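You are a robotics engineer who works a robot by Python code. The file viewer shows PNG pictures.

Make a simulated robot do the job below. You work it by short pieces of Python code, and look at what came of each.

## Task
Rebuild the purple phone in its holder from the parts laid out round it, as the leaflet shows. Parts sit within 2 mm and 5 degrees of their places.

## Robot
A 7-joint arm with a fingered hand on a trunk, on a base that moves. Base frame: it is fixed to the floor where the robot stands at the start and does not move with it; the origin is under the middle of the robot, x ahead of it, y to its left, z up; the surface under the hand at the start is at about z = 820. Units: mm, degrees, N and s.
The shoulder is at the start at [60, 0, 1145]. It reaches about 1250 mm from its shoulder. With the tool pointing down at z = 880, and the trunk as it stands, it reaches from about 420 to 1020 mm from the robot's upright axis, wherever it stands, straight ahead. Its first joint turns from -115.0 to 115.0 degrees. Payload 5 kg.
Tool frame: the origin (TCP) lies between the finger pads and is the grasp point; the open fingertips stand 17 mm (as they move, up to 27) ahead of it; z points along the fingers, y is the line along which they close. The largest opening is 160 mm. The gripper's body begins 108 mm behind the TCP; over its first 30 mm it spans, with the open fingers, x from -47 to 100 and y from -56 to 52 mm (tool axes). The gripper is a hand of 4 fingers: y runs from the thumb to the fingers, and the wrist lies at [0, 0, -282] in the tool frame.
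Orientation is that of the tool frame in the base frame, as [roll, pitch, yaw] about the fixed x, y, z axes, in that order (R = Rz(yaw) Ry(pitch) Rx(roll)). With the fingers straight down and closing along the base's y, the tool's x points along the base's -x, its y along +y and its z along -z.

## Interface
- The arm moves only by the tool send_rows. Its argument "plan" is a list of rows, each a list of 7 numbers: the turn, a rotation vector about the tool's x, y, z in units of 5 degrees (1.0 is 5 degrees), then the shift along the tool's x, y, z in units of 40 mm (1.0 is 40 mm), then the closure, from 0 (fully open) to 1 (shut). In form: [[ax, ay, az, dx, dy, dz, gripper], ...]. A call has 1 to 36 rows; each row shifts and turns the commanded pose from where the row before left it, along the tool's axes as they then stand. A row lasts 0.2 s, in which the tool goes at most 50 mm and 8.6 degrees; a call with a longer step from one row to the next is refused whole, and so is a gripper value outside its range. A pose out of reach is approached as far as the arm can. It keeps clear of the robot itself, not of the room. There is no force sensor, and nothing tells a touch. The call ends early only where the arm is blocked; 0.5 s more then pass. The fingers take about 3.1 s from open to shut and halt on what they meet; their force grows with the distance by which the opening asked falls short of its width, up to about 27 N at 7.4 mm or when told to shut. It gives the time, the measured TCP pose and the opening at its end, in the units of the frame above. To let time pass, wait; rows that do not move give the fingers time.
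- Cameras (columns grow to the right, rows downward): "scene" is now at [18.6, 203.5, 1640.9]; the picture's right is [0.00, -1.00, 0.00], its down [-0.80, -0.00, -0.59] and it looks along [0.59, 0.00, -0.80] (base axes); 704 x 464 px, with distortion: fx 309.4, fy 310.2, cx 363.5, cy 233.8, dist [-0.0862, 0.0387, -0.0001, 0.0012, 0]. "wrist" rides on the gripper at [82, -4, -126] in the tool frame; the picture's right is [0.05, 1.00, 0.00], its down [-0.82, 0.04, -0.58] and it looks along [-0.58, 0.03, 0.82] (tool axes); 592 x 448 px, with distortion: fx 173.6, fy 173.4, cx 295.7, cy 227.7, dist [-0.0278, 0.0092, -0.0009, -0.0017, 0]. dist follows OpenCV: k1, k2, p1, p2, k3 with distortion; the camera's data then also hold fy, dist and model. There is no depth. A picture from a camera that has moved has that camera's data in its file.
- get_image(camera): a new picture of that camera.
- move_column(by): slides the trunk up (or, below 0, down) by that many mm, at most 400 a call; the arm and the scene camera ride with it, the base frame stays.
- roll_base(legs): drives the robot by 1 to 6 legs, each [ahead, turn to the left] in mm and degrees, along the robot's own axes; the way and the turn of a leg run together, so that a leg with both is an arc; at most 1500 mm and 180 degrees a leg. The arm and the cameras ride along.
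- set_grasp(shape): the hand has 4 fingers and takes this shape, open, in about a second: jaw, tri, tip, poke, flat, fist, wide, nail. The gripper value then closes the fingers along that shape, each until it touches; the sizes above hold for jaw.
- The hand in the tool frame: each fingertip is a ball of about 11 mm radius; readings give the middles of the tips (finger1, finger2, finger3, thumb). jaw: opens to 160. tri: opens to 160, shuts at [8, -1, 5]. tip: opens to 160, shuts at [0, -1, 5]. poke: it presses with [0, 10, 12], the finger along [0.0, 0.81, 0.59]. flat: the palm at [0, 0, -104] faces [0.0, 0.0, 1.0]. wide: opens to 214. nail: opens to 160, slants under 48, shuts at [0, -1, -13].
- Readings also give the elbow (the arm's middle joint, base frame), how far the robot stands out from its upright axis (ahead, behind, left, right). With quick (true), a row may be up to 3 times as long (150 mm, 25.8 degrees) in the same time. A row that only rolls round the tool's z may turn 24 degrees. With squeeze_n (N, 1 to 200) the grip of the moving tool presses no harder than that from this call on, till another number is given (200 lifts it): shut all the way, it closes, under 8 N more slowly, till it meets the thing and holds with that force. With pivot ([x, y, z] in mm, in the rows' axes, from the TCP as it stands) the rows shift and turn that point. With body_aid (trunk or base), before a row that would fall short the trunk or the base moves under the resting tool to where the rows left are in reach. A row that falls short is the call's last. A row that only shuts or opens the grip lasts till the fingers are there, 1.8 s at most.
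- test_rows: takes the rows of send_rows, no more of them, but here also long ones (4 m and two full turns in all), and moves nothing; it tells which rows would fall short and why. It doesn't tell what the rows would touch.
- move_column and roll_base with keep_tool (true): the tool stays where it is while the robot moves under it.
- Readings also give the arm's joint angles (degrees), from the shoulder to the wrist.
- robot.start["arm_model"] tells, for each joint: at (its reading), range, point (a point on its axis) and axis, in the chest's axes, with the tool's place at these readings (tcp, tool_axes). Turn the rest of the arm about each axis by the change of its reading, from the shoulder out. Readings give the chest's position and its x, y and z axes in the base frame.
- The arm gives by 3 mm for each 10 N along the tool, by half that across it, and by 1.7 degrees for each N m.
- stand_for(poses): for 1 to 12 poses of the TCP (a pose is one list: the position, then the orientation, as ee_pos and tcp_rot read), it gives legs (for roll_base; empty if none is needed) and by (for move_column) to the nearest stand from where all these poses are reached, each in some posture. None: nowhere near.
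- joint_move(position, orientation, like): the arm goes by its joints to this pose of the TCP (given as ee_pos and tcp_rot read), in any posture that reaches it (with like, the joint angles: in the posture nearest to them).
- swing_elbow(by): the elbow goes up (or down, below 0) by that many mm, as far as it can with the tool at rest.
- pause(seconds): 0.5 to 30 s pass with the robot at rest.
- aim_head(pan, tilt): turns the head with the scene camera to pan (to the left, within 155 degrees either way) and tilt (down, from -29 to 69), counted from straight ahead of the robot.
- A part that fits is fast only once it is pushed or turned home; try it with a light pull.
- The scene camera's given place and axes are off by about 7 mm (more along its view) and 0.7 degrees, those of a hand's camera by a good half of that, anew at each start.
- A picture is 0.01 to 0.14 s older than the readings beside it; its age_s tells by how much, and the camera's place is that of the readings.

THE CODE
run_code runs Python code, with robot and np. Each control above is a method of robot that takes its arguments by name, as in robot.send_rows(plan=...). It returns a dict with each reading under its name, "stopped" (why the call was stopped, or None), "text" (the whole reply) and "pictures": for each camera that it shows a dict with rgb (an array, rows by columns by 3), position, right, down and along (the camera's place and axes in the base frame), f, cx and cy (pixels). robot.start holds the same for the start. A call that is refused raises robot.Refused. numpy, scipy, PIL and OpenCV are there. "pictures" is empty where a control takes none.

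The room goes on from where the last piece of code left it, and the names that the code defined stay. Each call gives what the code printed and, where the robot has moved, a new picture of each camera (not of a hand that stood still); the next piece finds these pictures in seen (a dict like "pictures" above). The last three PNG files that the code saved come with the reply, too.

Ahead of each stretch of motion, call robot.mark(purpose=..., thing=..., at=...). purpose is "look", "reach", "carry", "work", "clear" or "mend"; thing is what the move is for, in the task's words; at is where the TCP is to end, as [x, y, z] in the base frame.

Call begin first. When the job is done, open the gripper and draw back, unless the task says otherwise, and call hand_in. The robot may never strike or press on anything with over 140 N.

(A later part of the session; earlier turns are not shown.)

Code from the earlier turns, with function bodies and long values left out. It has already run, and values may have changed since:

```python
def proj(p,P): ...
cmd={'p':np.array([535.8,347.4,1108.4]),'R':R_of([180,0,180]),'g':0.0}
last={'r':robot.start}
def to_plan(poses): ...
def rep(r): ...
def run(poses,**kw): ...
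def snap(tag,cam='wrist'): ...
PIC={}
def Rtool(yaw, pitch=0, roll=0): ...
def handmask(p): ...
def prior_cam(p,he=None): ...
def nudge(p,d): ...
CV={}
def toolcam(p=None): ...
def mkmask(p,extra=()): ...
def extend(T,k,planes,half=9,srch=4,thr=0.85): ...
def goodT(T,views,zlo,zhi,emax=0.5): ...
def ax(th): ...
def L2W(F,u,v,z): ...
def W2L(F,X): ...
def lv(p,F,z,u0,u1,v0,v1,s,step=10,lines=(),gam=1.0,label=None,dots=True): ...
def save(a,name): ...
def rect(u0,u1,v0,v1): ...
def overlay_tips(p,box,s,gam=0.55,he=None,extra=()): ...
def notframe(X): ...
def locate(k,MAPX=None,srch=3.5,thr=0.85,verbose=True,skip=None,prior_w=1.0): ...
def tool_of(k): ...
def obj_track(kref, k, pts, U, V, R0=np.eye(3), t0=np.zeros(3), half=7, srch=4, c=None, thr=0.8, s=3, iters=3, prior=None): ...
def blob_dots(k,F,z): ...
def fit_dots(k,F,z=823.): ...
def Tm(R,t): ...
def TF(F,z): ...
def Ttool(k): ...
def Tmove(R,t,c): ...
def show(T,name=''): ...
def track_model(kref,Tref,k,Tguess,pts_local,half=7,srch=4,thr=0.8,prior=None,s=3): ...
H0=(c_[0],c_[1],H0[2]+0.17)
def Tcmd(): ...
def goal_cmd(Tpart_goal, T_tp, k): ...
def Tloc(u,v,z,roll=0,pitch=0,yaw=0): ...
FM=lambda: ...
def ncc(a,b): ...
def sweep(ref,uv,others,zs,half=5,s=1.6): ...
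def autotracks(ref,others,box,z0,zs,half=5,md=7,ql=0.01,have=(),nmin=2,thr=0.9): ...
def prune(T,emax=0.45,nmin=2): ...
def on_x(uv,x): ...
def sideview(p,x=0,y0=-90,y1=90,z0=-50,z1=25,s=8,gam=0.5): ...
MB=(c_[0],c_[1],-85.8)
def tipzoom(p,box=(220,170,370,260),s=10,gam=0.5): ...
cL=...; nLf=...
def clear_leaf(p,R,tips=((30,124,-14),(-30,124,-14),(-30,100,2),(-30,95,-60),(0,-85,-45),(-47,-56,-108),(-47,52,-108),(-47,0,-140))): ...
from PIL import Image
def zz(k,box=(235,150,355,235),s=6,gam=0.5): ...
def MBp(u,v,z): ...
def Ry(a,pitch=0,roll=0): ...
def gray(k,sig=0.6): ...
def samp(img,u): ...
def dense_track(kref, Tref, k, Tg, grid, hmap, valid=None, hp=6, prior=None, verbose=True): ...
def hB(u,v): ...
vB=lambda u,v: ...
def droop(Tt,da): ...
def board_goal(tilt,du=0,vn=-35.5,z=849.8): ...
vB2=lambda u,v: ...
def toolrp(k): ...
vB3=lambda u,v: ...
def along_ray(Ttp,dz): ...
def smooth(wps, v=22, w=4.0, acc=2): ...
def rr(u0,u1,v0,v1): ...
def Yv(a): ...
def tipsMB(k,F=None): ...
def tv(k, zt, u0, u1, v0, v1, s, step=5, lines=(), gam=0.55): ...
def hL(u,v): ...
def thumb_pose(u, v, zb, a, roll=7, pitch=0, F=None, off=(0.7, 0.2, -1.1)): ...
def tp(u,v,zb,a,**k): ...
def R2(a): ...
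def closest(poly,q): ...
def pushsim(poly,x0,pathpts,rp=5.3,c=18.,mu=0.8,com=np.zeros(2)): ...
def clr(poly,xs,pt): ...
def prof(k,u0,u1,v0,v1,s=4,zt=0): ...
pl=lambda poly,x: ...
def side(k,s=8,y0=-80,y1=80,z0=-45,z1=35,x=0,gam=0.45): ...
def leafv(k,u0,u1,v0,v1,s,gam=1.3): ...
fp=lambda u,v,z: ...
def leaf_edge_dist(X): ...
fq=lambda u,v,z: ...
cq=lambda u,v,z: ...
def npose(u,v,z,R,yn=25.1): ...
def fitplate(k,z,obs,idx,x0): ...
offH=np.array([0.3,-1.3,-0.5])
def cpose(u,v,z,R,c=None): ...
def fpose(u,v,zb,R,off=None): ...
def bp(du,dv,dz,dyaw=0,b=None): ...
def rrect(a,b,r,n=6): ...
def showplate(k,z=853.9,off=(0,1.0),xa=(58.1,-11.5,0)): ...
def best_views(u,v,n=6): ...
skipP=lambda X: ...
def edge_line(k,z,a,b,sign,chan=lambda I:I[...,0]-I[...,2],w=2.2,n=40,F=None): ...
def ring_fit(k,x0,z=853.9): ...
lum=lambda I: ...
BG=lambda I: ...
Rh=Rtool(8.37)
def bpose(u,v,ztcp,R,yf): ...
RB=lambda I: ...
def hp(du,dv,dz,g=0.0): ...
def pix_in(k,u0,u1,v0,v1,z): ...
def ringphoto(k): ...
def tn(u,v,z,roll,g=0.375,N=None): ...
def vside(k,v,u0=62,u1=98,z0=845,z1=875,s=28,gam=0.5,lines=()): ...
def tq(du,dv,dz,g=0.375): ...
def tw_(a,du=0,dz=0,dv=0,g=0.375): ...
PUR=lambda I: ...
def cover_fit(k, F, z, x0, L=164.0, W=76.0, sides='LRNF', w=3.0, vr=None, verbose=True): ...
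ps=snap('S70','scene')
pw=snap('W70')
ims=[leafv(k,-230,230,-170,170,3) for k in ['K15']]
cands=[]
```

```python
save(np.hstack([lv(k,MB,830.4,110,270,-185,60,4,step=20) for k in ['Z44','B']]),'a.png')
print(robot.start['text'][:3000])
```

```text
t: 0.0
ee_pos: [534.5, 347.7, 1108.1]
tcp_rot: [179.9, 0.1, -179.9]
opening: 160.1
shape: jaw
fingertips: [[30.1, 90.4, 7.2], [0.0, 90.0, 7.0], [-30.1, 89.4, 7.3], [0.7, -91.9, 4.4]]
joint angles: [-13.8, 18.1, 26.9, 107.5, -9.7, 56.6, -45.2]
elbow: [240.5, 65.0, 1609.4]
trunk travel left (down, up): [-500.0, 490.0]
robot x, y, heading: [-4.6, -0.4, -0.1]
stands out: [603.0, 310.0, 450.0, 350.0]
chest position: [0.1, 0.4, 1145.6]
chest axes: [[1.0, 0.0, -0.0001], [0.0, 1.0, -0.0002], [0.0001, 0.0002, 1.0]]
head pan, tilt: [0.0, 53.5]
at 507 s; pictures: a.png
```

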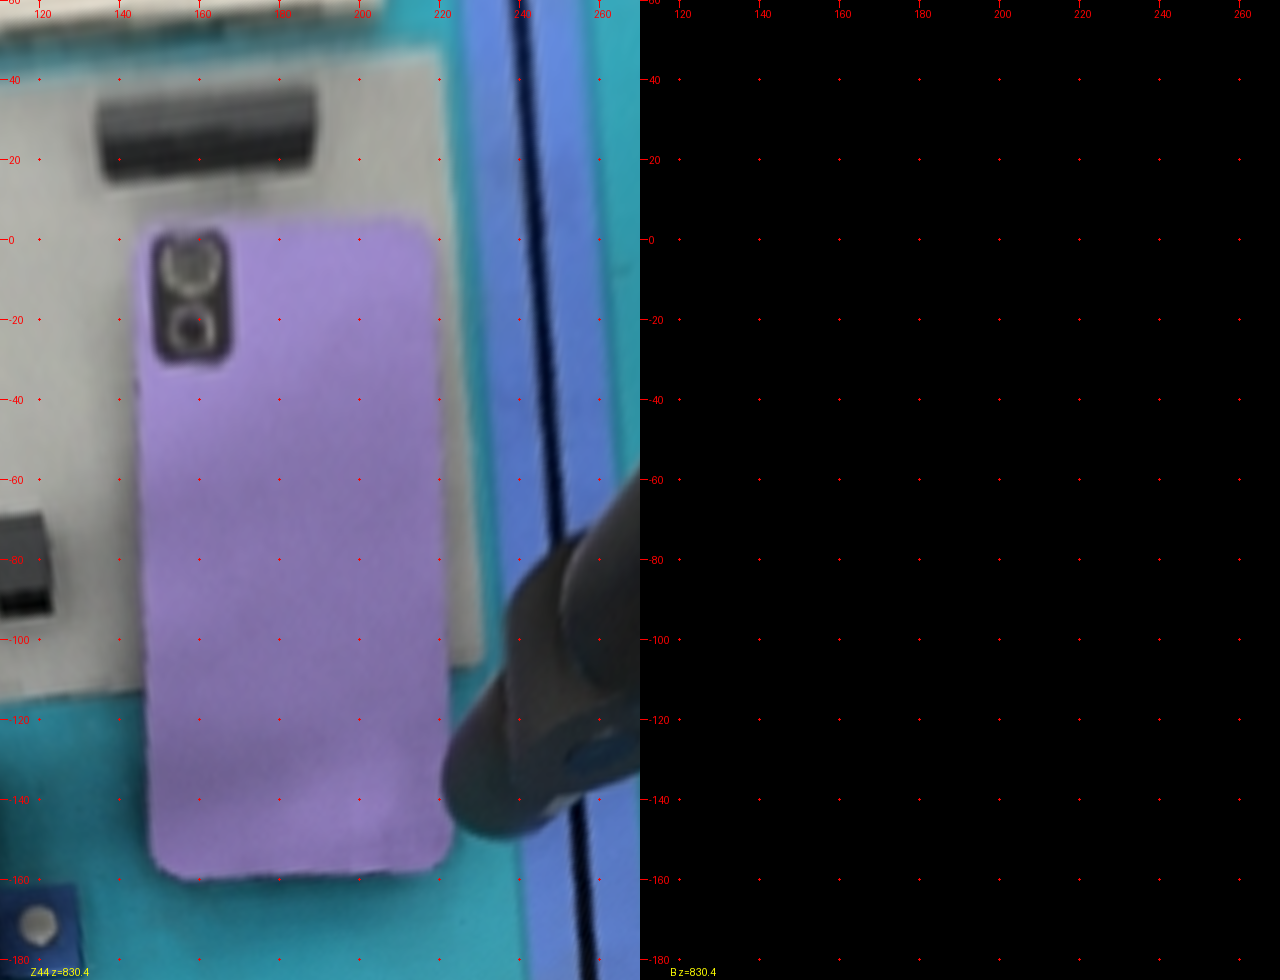

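```python
Rc_=Ry(91.65)
ax_l=np.array([-np.sin(np.radians(1.65)),np.cos(np.radians(1.65))])   # long axis in MB (toward far)
cC=np.array([183.45,-76.8])
ph=MBp(*(cC-12*ax_l),885)
wps=[(cmd['p']+np.array([2,-2,18.]),Rtool(10,0,33),0.3),
     (np.array([565,205,940.]),Rtool(50,0,12),0.1),
     (ph+np.array([-6,4,15.]),Rtool(92,0,0),0.0),
     (ph,Rc_,0.0)]
P=smooth(wps,v=28,w=6)
print(len(P),ph)
tips_n=((30,124,-14),(-30,124,-14),(0,90,6),(0,-92,5),(0,-106,-40),(-47,-56,-108),(100,-56,-108),(-47,52,-108),(100,52,-108))
for p,R,g in P[::2]:
    print(np.round(p),round(g,2),'leaf',min(clear_leaf(p,R,tips_n)),'lowz',round(min((p+R@np.array(t))[2] for t in tips_n)-13,1))
print(robot.test_rows(plan=to_plan(P))['text'])
print(clear_leaf(ph,Rc_,((0,-132,-1),(0,-132,-30),(0,-120,-60),(0,-56,-108),(0,-70,-280))))
pg=MBp(*(cC),838)
print(clear_leaf(pg,Rc_,((0,-115,10),(0,-115,-30),(0,-110,-60),(0,-56,-108),(0,-70,-280))),nLf,cL)
```

```text
19 [635.02052534 116.57544027 885.        ]
[534. 251. 929.] 0.35 leaf 227.4 lowz 857.0
[537. 248. 941.] 0.27 leaf 231.2 lowz 876.7
[543. 239. 941.] 0.21 leaf 220.6 lowz 885.6
[551. 227. 941.] 0.16 leaf 204.4 lowz 894.1
[560. 212. 940.] 0.12 leaf 186.3 lowz 900.9
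[572. 195. 939.] 0.08 leaf 168.5 lowz 904.5
[588. 170. 933.] 0.04 leaf 147.3 lowz 903.8
[607. 144. 921.] 0.01 leaf 124.0 lowz 897.7
[626. 123. 903.] 0.0 leaf 99.9 lowz 884.9
[635. 117. 885.] 0.0 leaf 83.4 lowz 866.0
every row is in reach
fingertips at the last pose, as now bent (base frame): [[514.0, 75.0, 900.0], [575.0, 112.0, 880.0], [507.0, 135.0, 901.0], [698.0, 124.0, 882.0]]
[51.8, 66.3, 91.7, 171.0, 244.9]
[27.1, 47.1, 66.4, 137.1, 211.0] [-0.85637432 -0.1288168   0.50002926] [820.68380179 317.93908325 923.94588391]
at 507 s; pictures: scene, wrist
```

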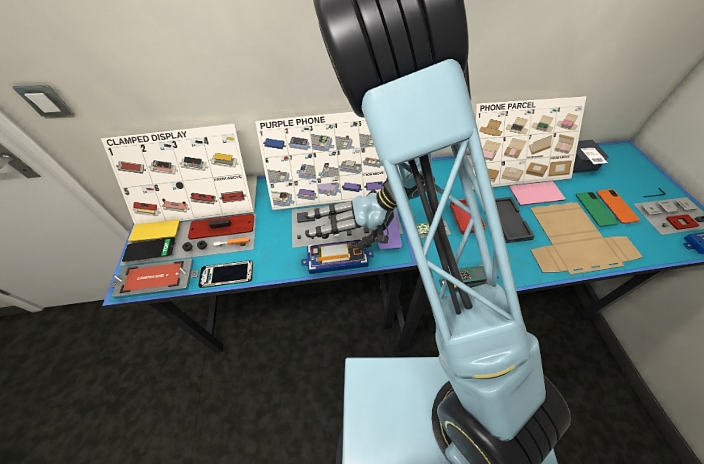

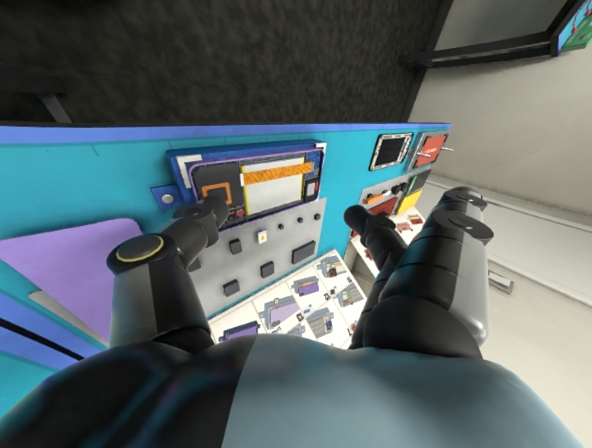

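```python
robot.mark(purpose='reach',thing='back cover',at=[float(x) for x in MBp(*cC,838)])
r=run(P)
r=robot.set_grasp(shape='wide'); last['r']=r; cmd['g']=0; rep(r); print(r['fingertips'],r['joint angles'])
p=snap('C1'); mkmask(p)
skipC=lambda X: skipP(X)
locate('C1',skip=skipP)
print(tipsMB('C1'))
save(lv('C1',MB,830.4,110,270,-215,60,3.5,step=20),'a.png')
```

```text
t 511.3 pos [635.1, 118.1, 888.5] rot [-179.8, 0.1, -84.2] err [0.1 1.5 3.5] [ 0.1 -0.2 -0.1] open 160.0 stopped None
t 512.2 pos [635.2, 118.2, 888.0] rot [-179.9, 0.1, -84.2] err [0.2 1.6 3. ] [ 0.1 -0.1 -0.1] open 212.2 stopped None
[[30.0, 119.8, -11.9], [0.1, 117.4, -9.2], [-30.0, 118.0, -11.4], [0.9, -117.7, -14.4]] [-38.5, 37.9, -33.7, 115.5, -144.9, -36.6, -24.5]
C1 n 21 med 0.3 corr [-0.12 -0.11 -0.   -0.43  0.16 -0.26] sd [0.35 0.26 0.35] tcp [634.7  116.51 887.43] vs cmd [-0.32 -0.06  2.43] [-0.02 -0.17 -0.04]
[array([ 217.2, -208.1,  899. ]), array([ 187.2, -206.5,  896.3]), array([ 157.2, -207.9,  898.5]), array([181.4,  28.5, 902.2])]
at 512 s; pictures: scene, wrist, a.png
```

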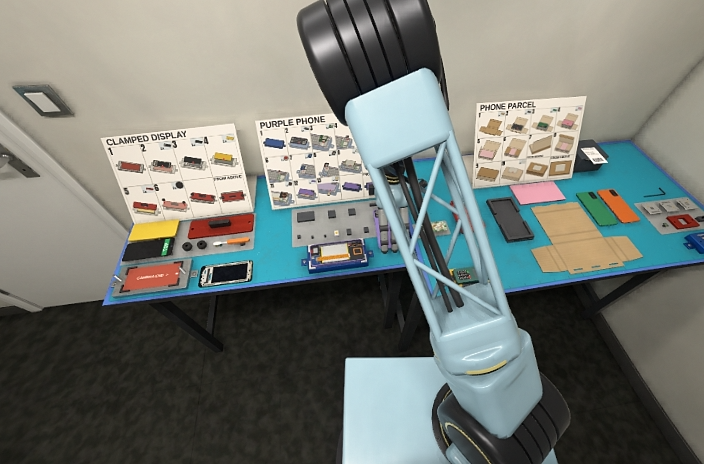

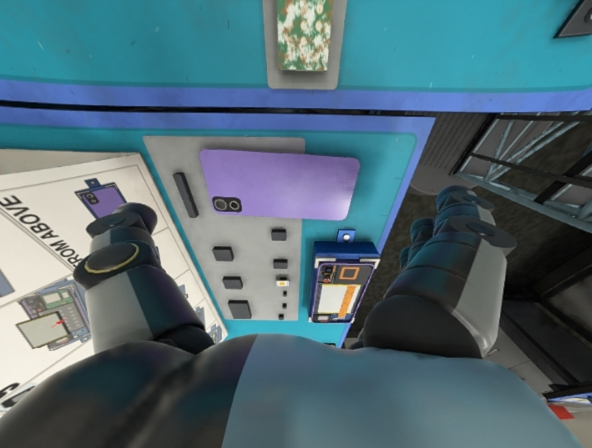

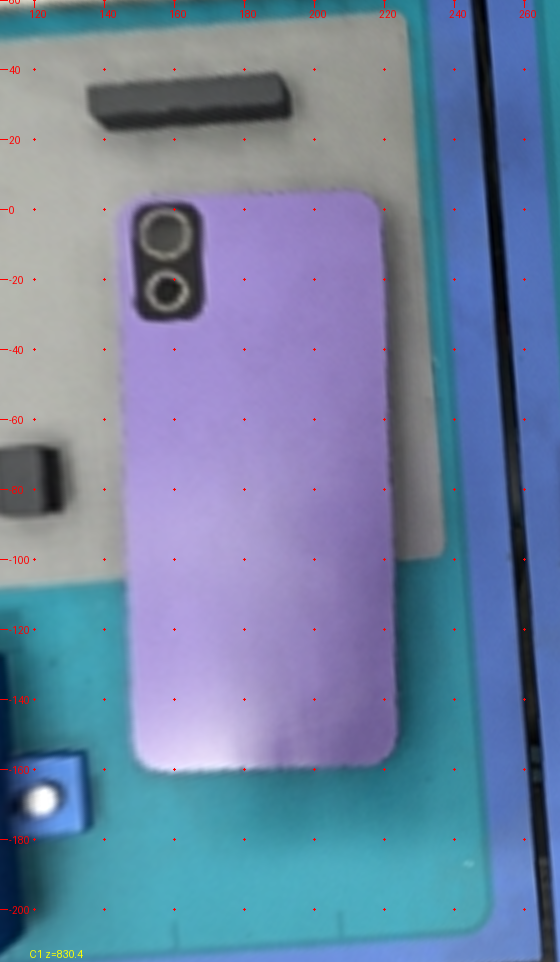

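```python
d,o=cover_fit('C1',MB,830.4,[183.45,-76.8,1.65],164.3,76.1)
offC=np.array([0.3,0.0,-2.2])
pq=MBp(*(cC-6*ax_l),856)+offC
r=run(smooth([(pq,Rc_,0.165)],v=8)+[(pq,Rc_,0.165)])
print(r['fingertips'])
p=snap('C2'); mkmask(p); locate('C2',skip=skipP); print(tipsMB('C2'))
d,o=cover_fit('C2',MB,830.4,[183.45,-76.8,1.65],164.3,76.1,sides='LR')
save(side('C2',s=5,y0=-130,y1=130,z0=-60,z1=50),'a.png')
```

```text
C1 {'L': (-38.01, 1.5), 'R': (38.22, 1.82), 'N': (-83.05, 1.81), 'F': (81.63, 1.69)}
t 514.0 pos [638.8, 118.5, 856.2] rot [-179.9, 0.1, -84.2] err [-2.5  1.3  2.4] [ 0.1 -0.1 -0.1] open 178.5 stopped None
[[30.4, 100.4, 0.8], [-0.1, 100.5, 1.1], [-30.0, 99.9, 2.2], [-0.2, -103.0, -2.0]]
C2 n 15 med 0.4 corr [-0.04 -0.17 -0.19 -0.35 -0.13 -0.47] sd [0.55 0.27 0.35] tcp [639.77 117.41 855.72] vs cmd [-1.52  0.22  1.92] [ 0.04 -0.31 -0.21]
[array([ 216.2, -183.6,  854.4]), array([ 185.7, -184.5,  854.1]), array([ 155.8, -184.6,  853. ]), array([180.5,  19. , 858.3])]
C2 {'L': (-38.05, 1.59), 'R': (37.81, 1.71)}
at 514 s; pictures: scene, wrist, a.png
```

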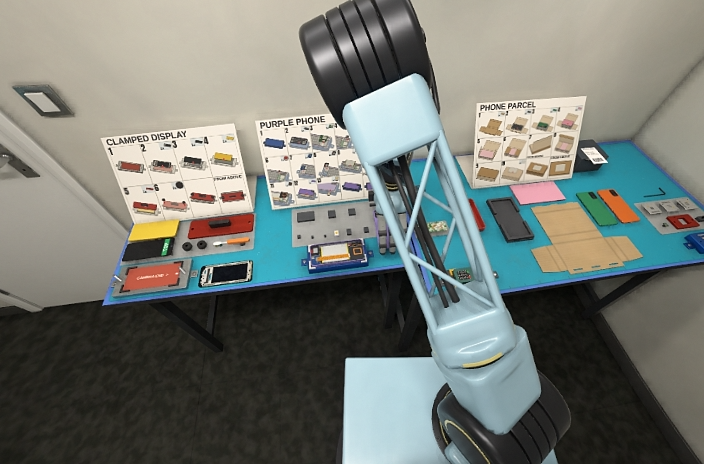

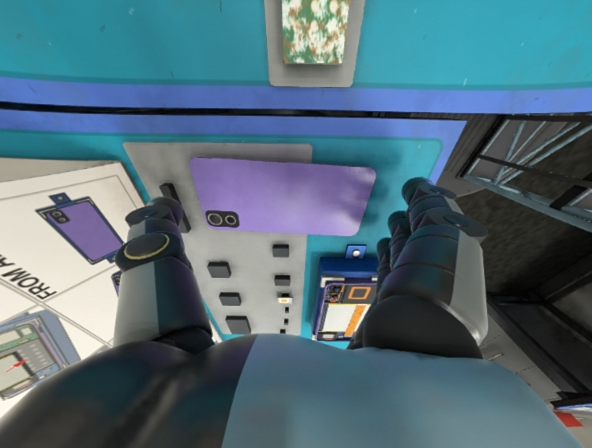

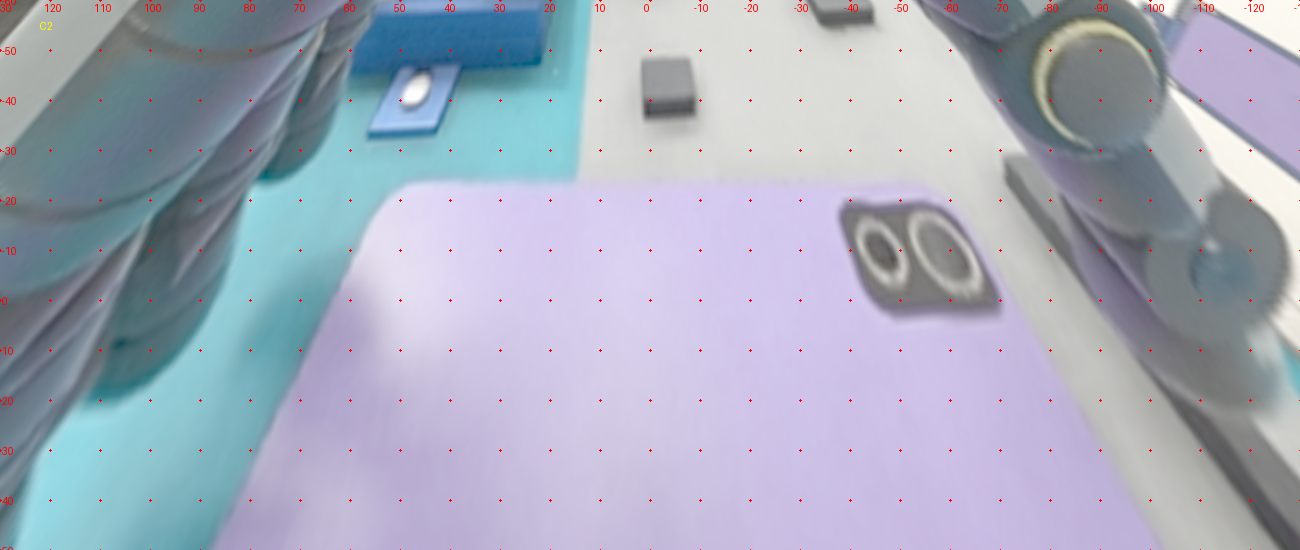

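```python
def cpose(vt,z,off=np.array([0.0,-0.1,-1.9])):
    # TCP on the cover's long axis at MB v=vt
    q=cC+ax_l*(vt-cC[1])/ax_l[1]
    return MBp(q[0],q[1],z)+off
Rg=Ry(91.65,0,0.7)
wps=[(cpose(-84.2,847),Rc_,0.18),(cpose(-84.4,840),Rc_,0.187)]
P1=smooth(wps,v=5)
r=run(P1)
p=snap('C3'); mkmask(p); locate('C3',skip=skipP); print(tipsMB('C3'))
d,o=cover_fit('C3',MB,830.4,[183.45,-76.8,1.65],164.3,76.1,sides='LRN')
save(lv('C3',MB,830.4,110,270,-215,60,3.5,step=20),'a.png')
```

```text
t 515.5 pos [639.4, 118.1, 840.6] rot [-179.9, 0.1, -84.2] err [0.  1.2 2.5] [ 0.1 -0.1 -0.1] open 175.2 stopped None
C3 n 17 med 0.52 corr [-0.08 -0.14 -0.24 -1.39 -0.23 -0.05] sd [0.67 0.27 0.37] tcp [638.48 116.71 840.38] vs cmd [-0.92 -0.22  2.28] [ 0.02 -0.22 -0.21]
[array([ 216.2, -183.2,  838.4]), array([ 186.5, -183.5,  837.4]), array([ 156.3, -182.8,  838.3]), array([181.4,  14.9, 840.2])]
C3 {'L': (-38.23, 1.51), 'R': (37.8, 1.67), 'N': (-82.94, 1.28)}
at 516 s; pictures: scene, wrist, a.png
```

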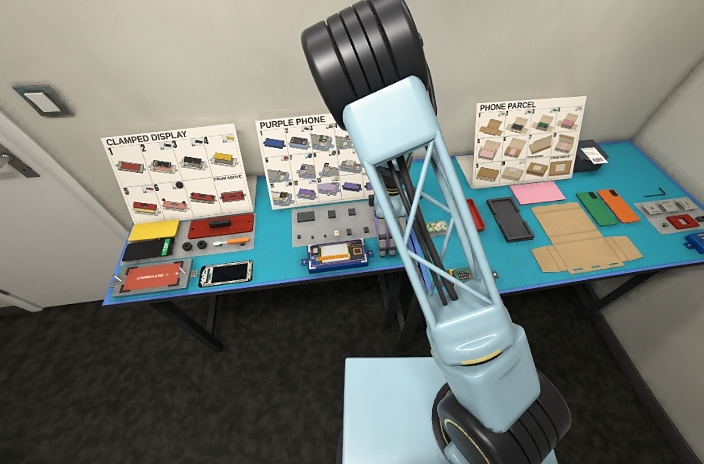

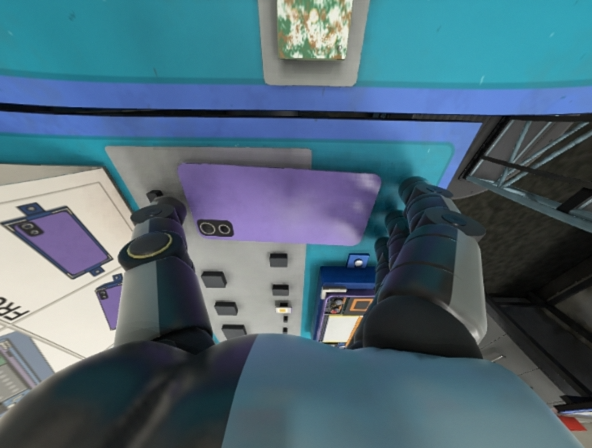

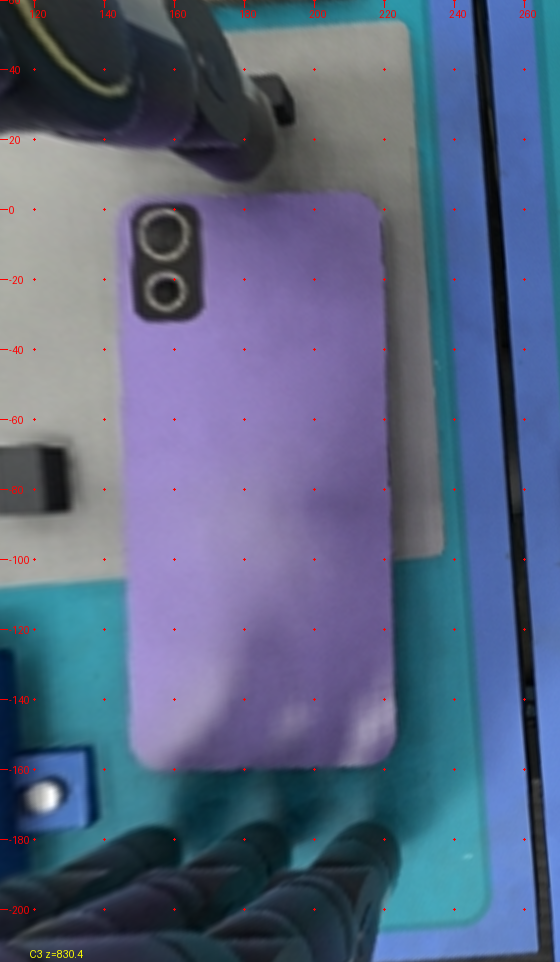

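```python
oc=np.array([0.0,0.0,-2.2])
robot.mark(purpose='reach',thing='back cover',at=[float(x) for x in cpose(-86,836)])
wps=[(cpose(-88.0,838.6,oc),Rc_,0.205),(cpose(-87.5,837.3,oc),Ry(91.65,0,0.3),0.21),(cpose(-86.2,835.6,oc),Rg,0.21)]
r=run(smooth(wps,v=2.5),squeeze_n=8)
print(r['fingertips'])
p=snap('C4'); mkmask(p); locate('C4',skip=skipP); print(tipsMB('C4'))
save(lv('C4',MB,830.4,110,270,-215,60,3.5,step=20),'a.png')
```

```text
t 517.2 pos [635.8, 117.5, 835.8] rot [179.6, 0.1, -84.2] err [-1.8  0.7  2.4] [ 0.1 -0.3 -0.1] open 167.5 stopped None
[[30.0, 94.9, 3.3], [0.1, 95.6, 4.1], [-29.5, 95.0, 4.2], [0.0, -98.4, 1.1]]
C4 n 14 med 0.46 corr [-0.03 -0.07 -0.02  0.34 -0.3  -0.13] sd [0.39 0.24 0.3 ] tcp [636.91 116.19 835.95] vs cmd [-0.7  -0.65  2.55] [ 0.12 -0.29 -0.04]
[array([ 217. , -181. ,  833.3]), array([ 187.1, -182.5,  832.5]), array([ 157.5, -182.8,  832.5]), array([181.6,  11.4, 834.2])]
at 517 s; pictures: scene, wrist, a.png
```

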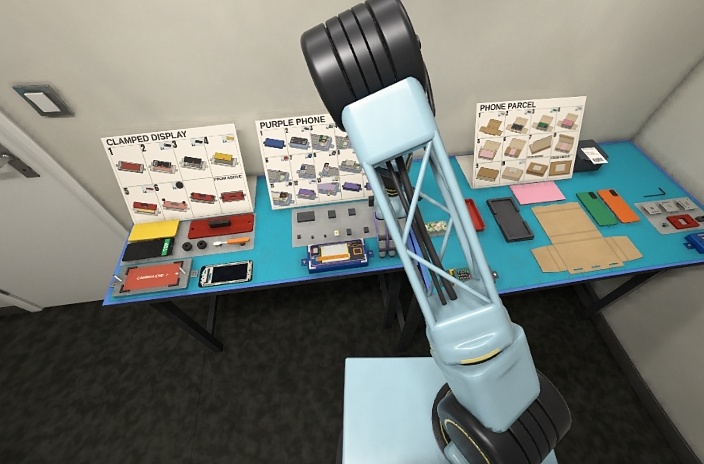

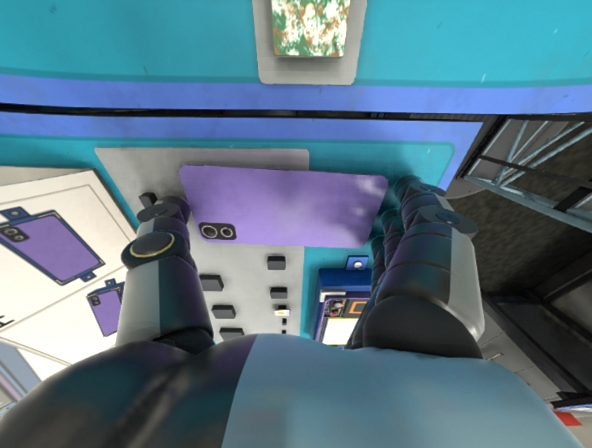

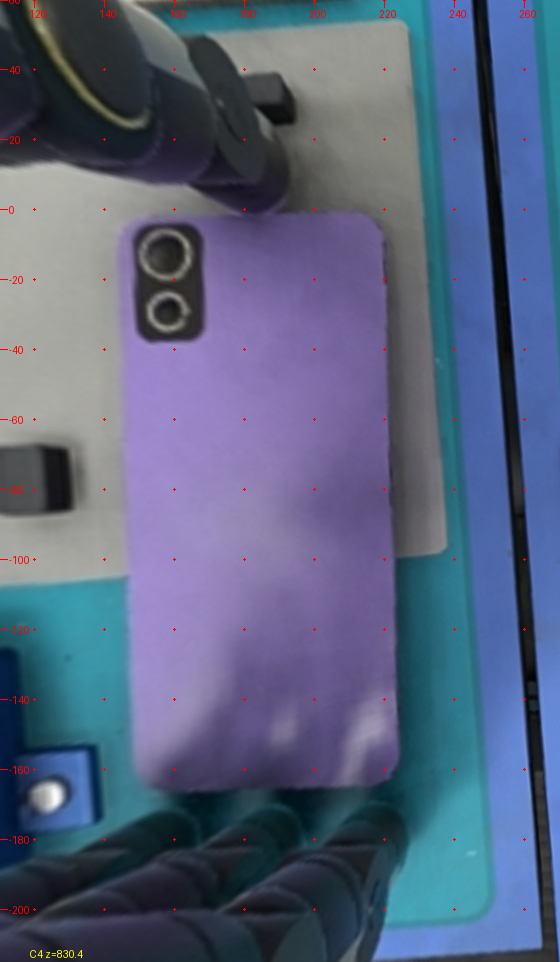

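```python
pc=cpose(-86.2,835.2,oc)
r=run([(pc,Rg,0.225),(pc,Rg,0.24),(pc,Rg,0.26),(pc,Rg,0.29),(pc,Rg,0.32),(pc,Rg,0.32),(pc,Rg,0.32)],squeeze_n=6)
print(r['fingertips'])
p=snap('C5'); mkmask(p); locate('C5',skip=skipP); print(tipsMB('C5'))
save(lv('C5',MB,830.4,110,270,-215,60,3.5,step=20),'a.png')
save(np.vstack([side(k,s=5,y0=-130,y1=130,z0=-40,z1=40,x=38) for k in ('C4','C5')]),'b.png')
```

```text
t 518.9 pos [637.4, 117.9, 836.6] rot [179.8, 0.2, -84.2] err [-0.2  1.1  3.6] [ 0.2 -0.5 -0.1] open 160.4 stopped None
[[29.3, 89.4, 7.1], [-0.4, 89.3, 6.9], [-29.9, 90.3, 6.6], [-0.2, -93.9, 2.8]]
C5 n 15 med 0.38 corr [-0.01 -0.35 -0.6  -2.33  0.92 -0.07] sd [0.33 0.24 0.3 ] tcp [636.34 117.23 836.56] vs cmd [-1.26  0.39  3.56] [ 0.18 -0.8  -0.63]
[array([ 214.1, -176.3,  829.2]), array([ 184.4, -176.7,  829.5]), array([ 154.9, -178.2,  829.8]), array([181.4,   6.5, 833.9])]
at 519 s; pictures: scene, wrist, a.png, b.png
```

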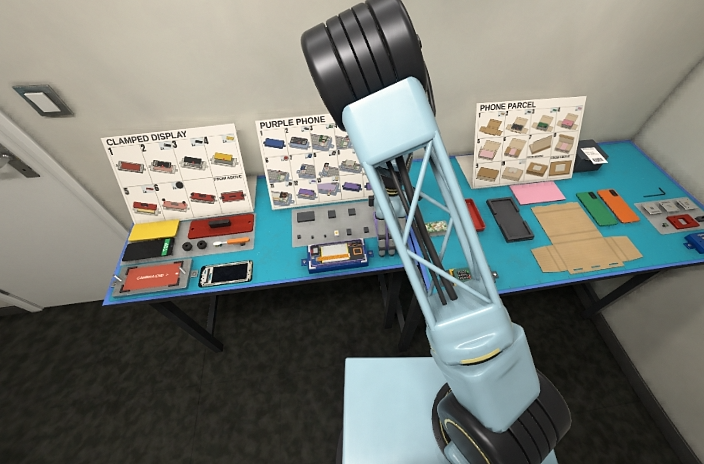

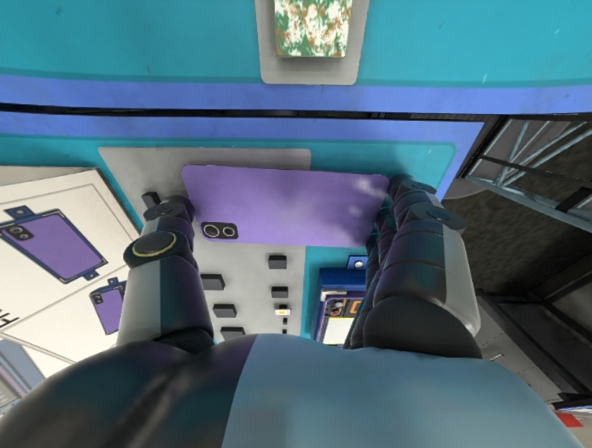

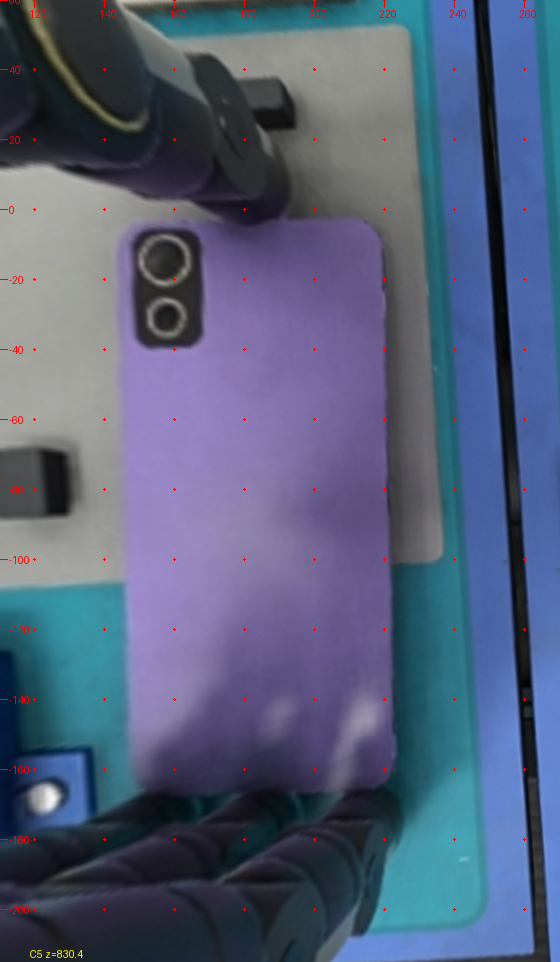

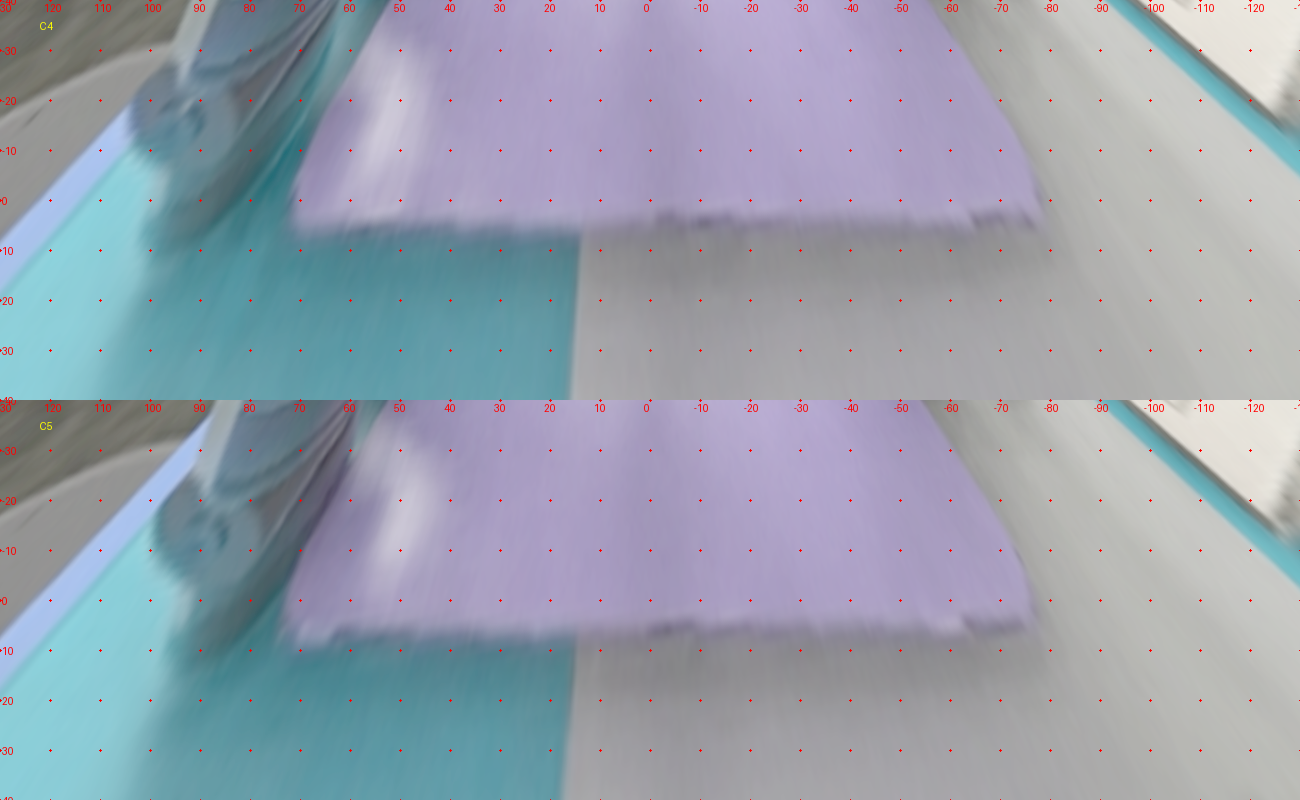

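```python
robot.mark(purpose='carry',thing='back cover',at=[float(x) for x in L2W(H0,0,0,865)])
pl_=pc+np.array([0,0,22.])
r=run([(pc+np.array([0,0,z]),Rg,0.32) for z in (1,2.5,5,9,14,19,22)],squeeze_n=5)
print(r['fingertips'])
p=snap('C6'); mkmask(p); locate('C6',skip=skipP); print(tipsMB('C6'))
save(np.vstack([side(k,s=5,y0=-130,y1=130,z0=-40,z1=40,x=38) for k in ('C5','C6')]),'b.png')
```

```text
t 520.7 pos [637.5, 119.0, 857.2] rot [179.4, 0.1, -84.1] err [-0.1  2.2  2.2] [ 0.1 -0.1  0. ] open 159.9 stopped None
[[29.3, 89.4, 7.1], [-0.4, 89.3, 6.9], [-29.9, 90.3, 6.6], [0.2, -94.2, 3.6]]
C6 n 13 med 0.3 corr [-0.11 -0.19 -0.44 -2.13  0.21 -0.12] sd [0.81 0.3  0.41] tcp [635.91 117.36 857.24] vs cmd [-1.69  0.52  2.24] [ 0.02 -0.28 -0.41]
[array([ 214.3, -176.6,  850.8]), array([ 184.6, -177.2,  851. ]), array([ 155.1, -178.8,  851.3]), array([181.2,   6.3, 853. ])]
at 521 s; pictures: scene, wrist, b.png
```

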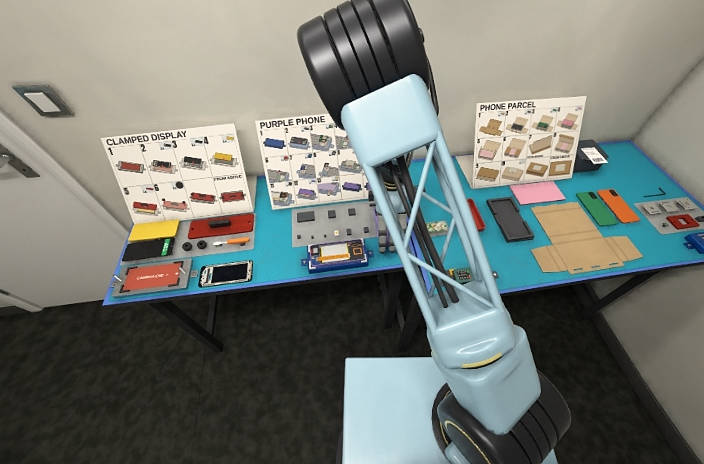

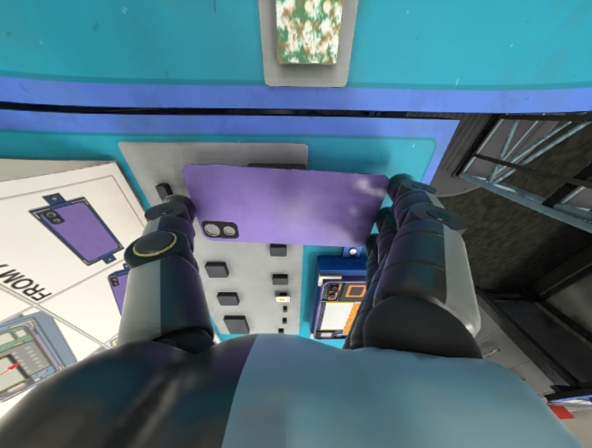

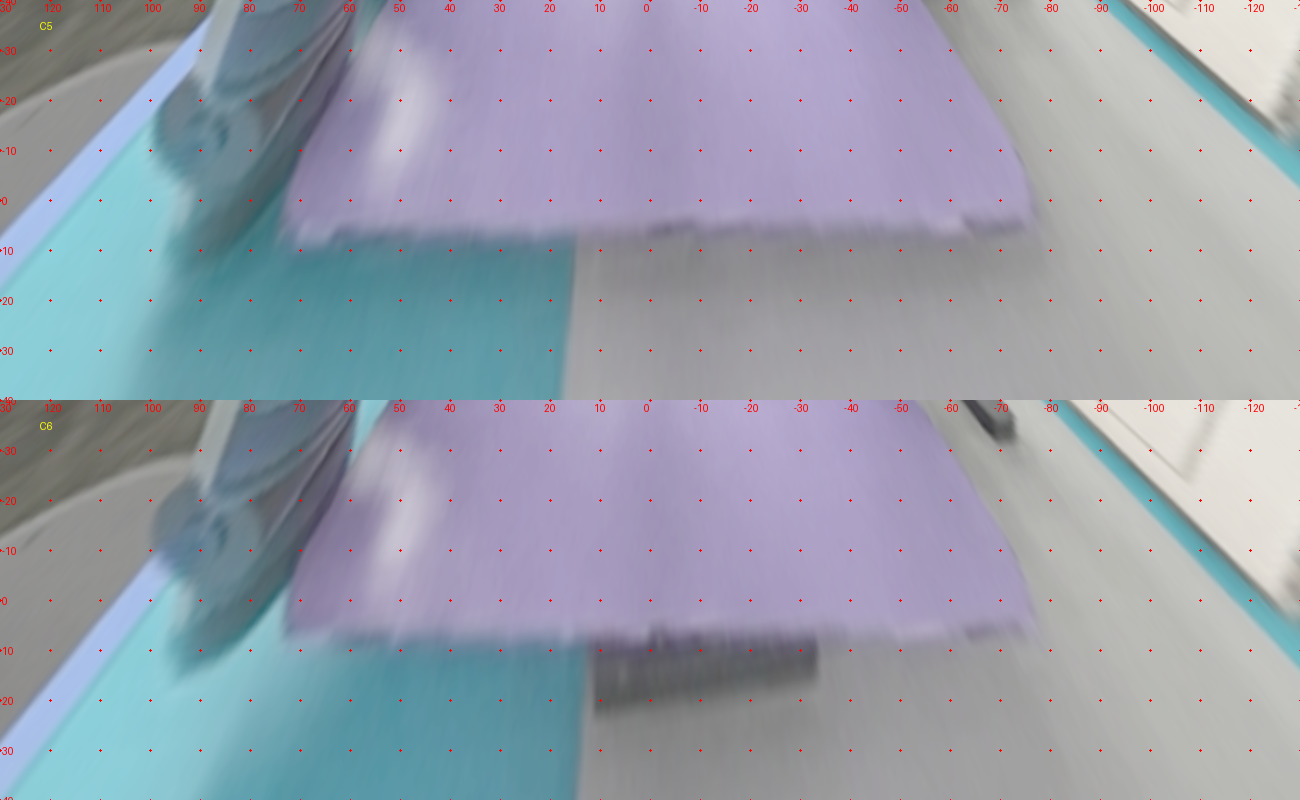

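```python
ph2=L2W(H0,-1.5,0,884)+offH
wps=[(pl_+np.array([-4,5,22.]),Rtool(93,0,0.6),0.32),
     ((pl_+ph2)/2*np.array([1,1,0])+np.array([4,0,893.]),Rtool(52,0,0.3),0.32),
     (ph2+np.array([3,-6,5.]),Rtool(12,0,0),0.32),
     (ph2,Rh,0.32)]
P2=smooth(wps,v=14,w=4.0,acc=3)
tips_w=((30,100,7),(-30,100,7),(0,-107,4),(0,-112,-30))
print(len(P2))
for p_,R_,g_ in P2[::3]:
    print(np.round(p_),min(clear_leaf(p_,R_,tips_w)),[np.round(W2L(H0,p_+R_@np.array(t))).tolist() for t in tips_w[:3]])
print(robot.test_rows(plan=to_plan(P2))['text'])
r=run(P2)
print(r['fingertips'])
p=snap('C7')
```

```text
26
[637. 117. 859.] 55.5 [[199.0, -23.0, 853.0], [139.0, -20.0, 853.0], [179.0, 185.0, 854.0]]
[631. 126. 880.] 70.8 [[182.0, -29.0, 874.0], [122.0, -22.0, 874.0], [179.0, 180.0, 875.0]]
[620. 145. 887.] 85.5 [[142.0, -39.0, 881.0], [85.0, -20.0, 881.0], [177.0, 167.0, 882.0]]
[606. 169. 891.] 105.0 [[92.0, -45.0, 885.0], [41.0, -14.0, 885.0], [174.0, 147.0, 887.0]]
[592. 194. 893.] 127.9 [[43.0, -47.0, 887.0], [0.0, -5.0, 887.0], [167.0, 122.0, 888.0]]
[577. 216. 893.] 153.0 [[1.0, -47.0, 886.0], [-32.0, 3.0, 886.0], [156.0, 93.0, 888.0]]
[560. 239. 892.] 181.4 [[-39.0, -45.0, 885.0], [-62.0, 10.0, 885.0], [142.0, 59.0, 888.0]]
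[544. 261. 890.] 209.8 [[-75.0, -39.0, 883.0], [-85.0, 20.0, 883.0], [124.0, 26.0, 886.0]]
[535. 277. 885.] 202.5 [[-98.0, -31.0, 878.0], [-99.0, 29.0, 878.0], [109.0, 2.0, 881.0]]
every row is in reach
fingertips at the last pose, as now bent (base frame): [[491.0, 364.0, 878.0], [521.0, 368.0, 878.0], [550.0, 373.0, 878.0], [547.0, 186.0, 881.0]]
t 526.3 pos [533.7, 279.3, 883.9] rot [179.9, 0.3, -171.5] err [-0.3  0.9  0.4] [ 0.1 -0.3  0.1] open 158.5 stopped None
[[29.5, 89.0, 5.8], [0.1, 90.6, 6.5], [-30.5, 89.0, 6.8], [-0.4, -93.9, 2.7]]
at 526 s; pictures: scene, wrist
```

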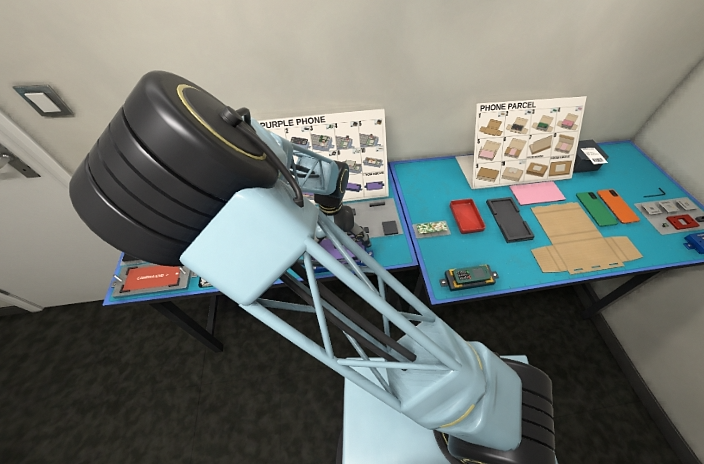

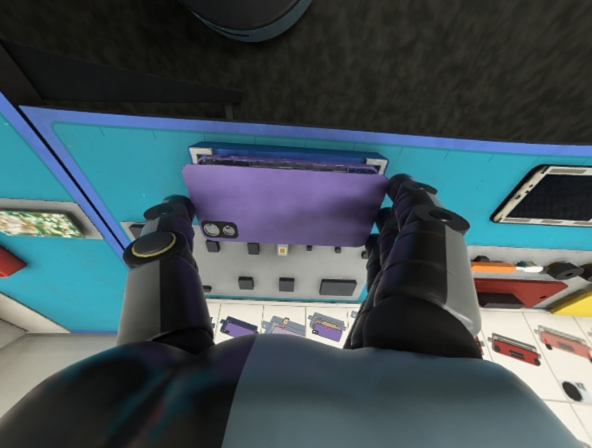

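```python
covpoly=[[(x,y,6.5) for x in (-42,42) for y in (-87,84)]]
p=PIC['C7']; mkmask(p,covpoly)
skipPh=lambda X: abs(W2L(H0,X)[0])<84 and abs(W2L(H0,X)[1])<40 and X[2]>846
Xs,us=locate('C7',skip=skipPh)
print(np.round([W2L(H0,X) for X in Xs]))
print(tipsMB('C7',H0), r['joint angles'])
save(np.vstack([lv('C7',H0,853.9,-110,110,-60,-10,6),lv('Z64',H0,853.9,-110,110,-60,-10,6),tv('C7',6.5,-110,110,-50,50,6,step=10,gam=1)]),'a.png')
save(zz('C7',(170,130,420,260),5,0.8),'b.png')
```

```text
C7 n 32 med 0.37 corr [ 0.04  0.03  0.09  0.32 -0.08  0.26] sd [0.24 0.29 0.26] tcp [534.16 279.73 884.72] vs cmd [0.14 1.37 1.22] [ 0.21 -0.23  0.29]
[[ 108.  246.  848.]
 [ -48.  246.  849.]
 [ -12.  246.  849.]
 [  41.  249.  852.]
 [  21.  244.  844.]
 [  -1.  249.  854.]
 [ -60.  239.  837.]
 [ -42.  237.  833.]
 [  30.  249.  853.]
 [  78.  167.  823.]
 [  11.  100.  831.]
 [   4.   95.  831.]
 [  57.  166.  823.]
 [-158.  -49.  825.]
 [ -66.  -62.  823.]
 [-105.  -62.  825.]
 [   0.  100.  831.]
 [  -3.   94.  830.]
 [ -23.  155.  831.]
 [-284.  -33.  824.]
 [-281.  -13.  823.]
 [-279.  -20.  823.]
 [-280.  -41.  823.]
 [-275.   -5.  824.]
 [-270.  -10.  824.]
 [-268.  -39.  822.]
 [-284.   -5.  823.]
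 [-267.    7.  823.]
 [-273.  -29.  823.]
 [-144.  -63.  822.]
 [-115.  -49.  820.]
 [ -86.  -41.  850.]]
[array([-90.4, -29.5, 879. ]), array([-9.210e+01, -1.000e-01,  8.785e+02]), array([-90.7,  30.5, 878.3]), array([ 92.4,   1.3, 881.7])] [-73.0, 44.5, -53.5, 121.1, -124.8, -43.3, 64.4]
at 526 s; pictures: a.png, b.png
```

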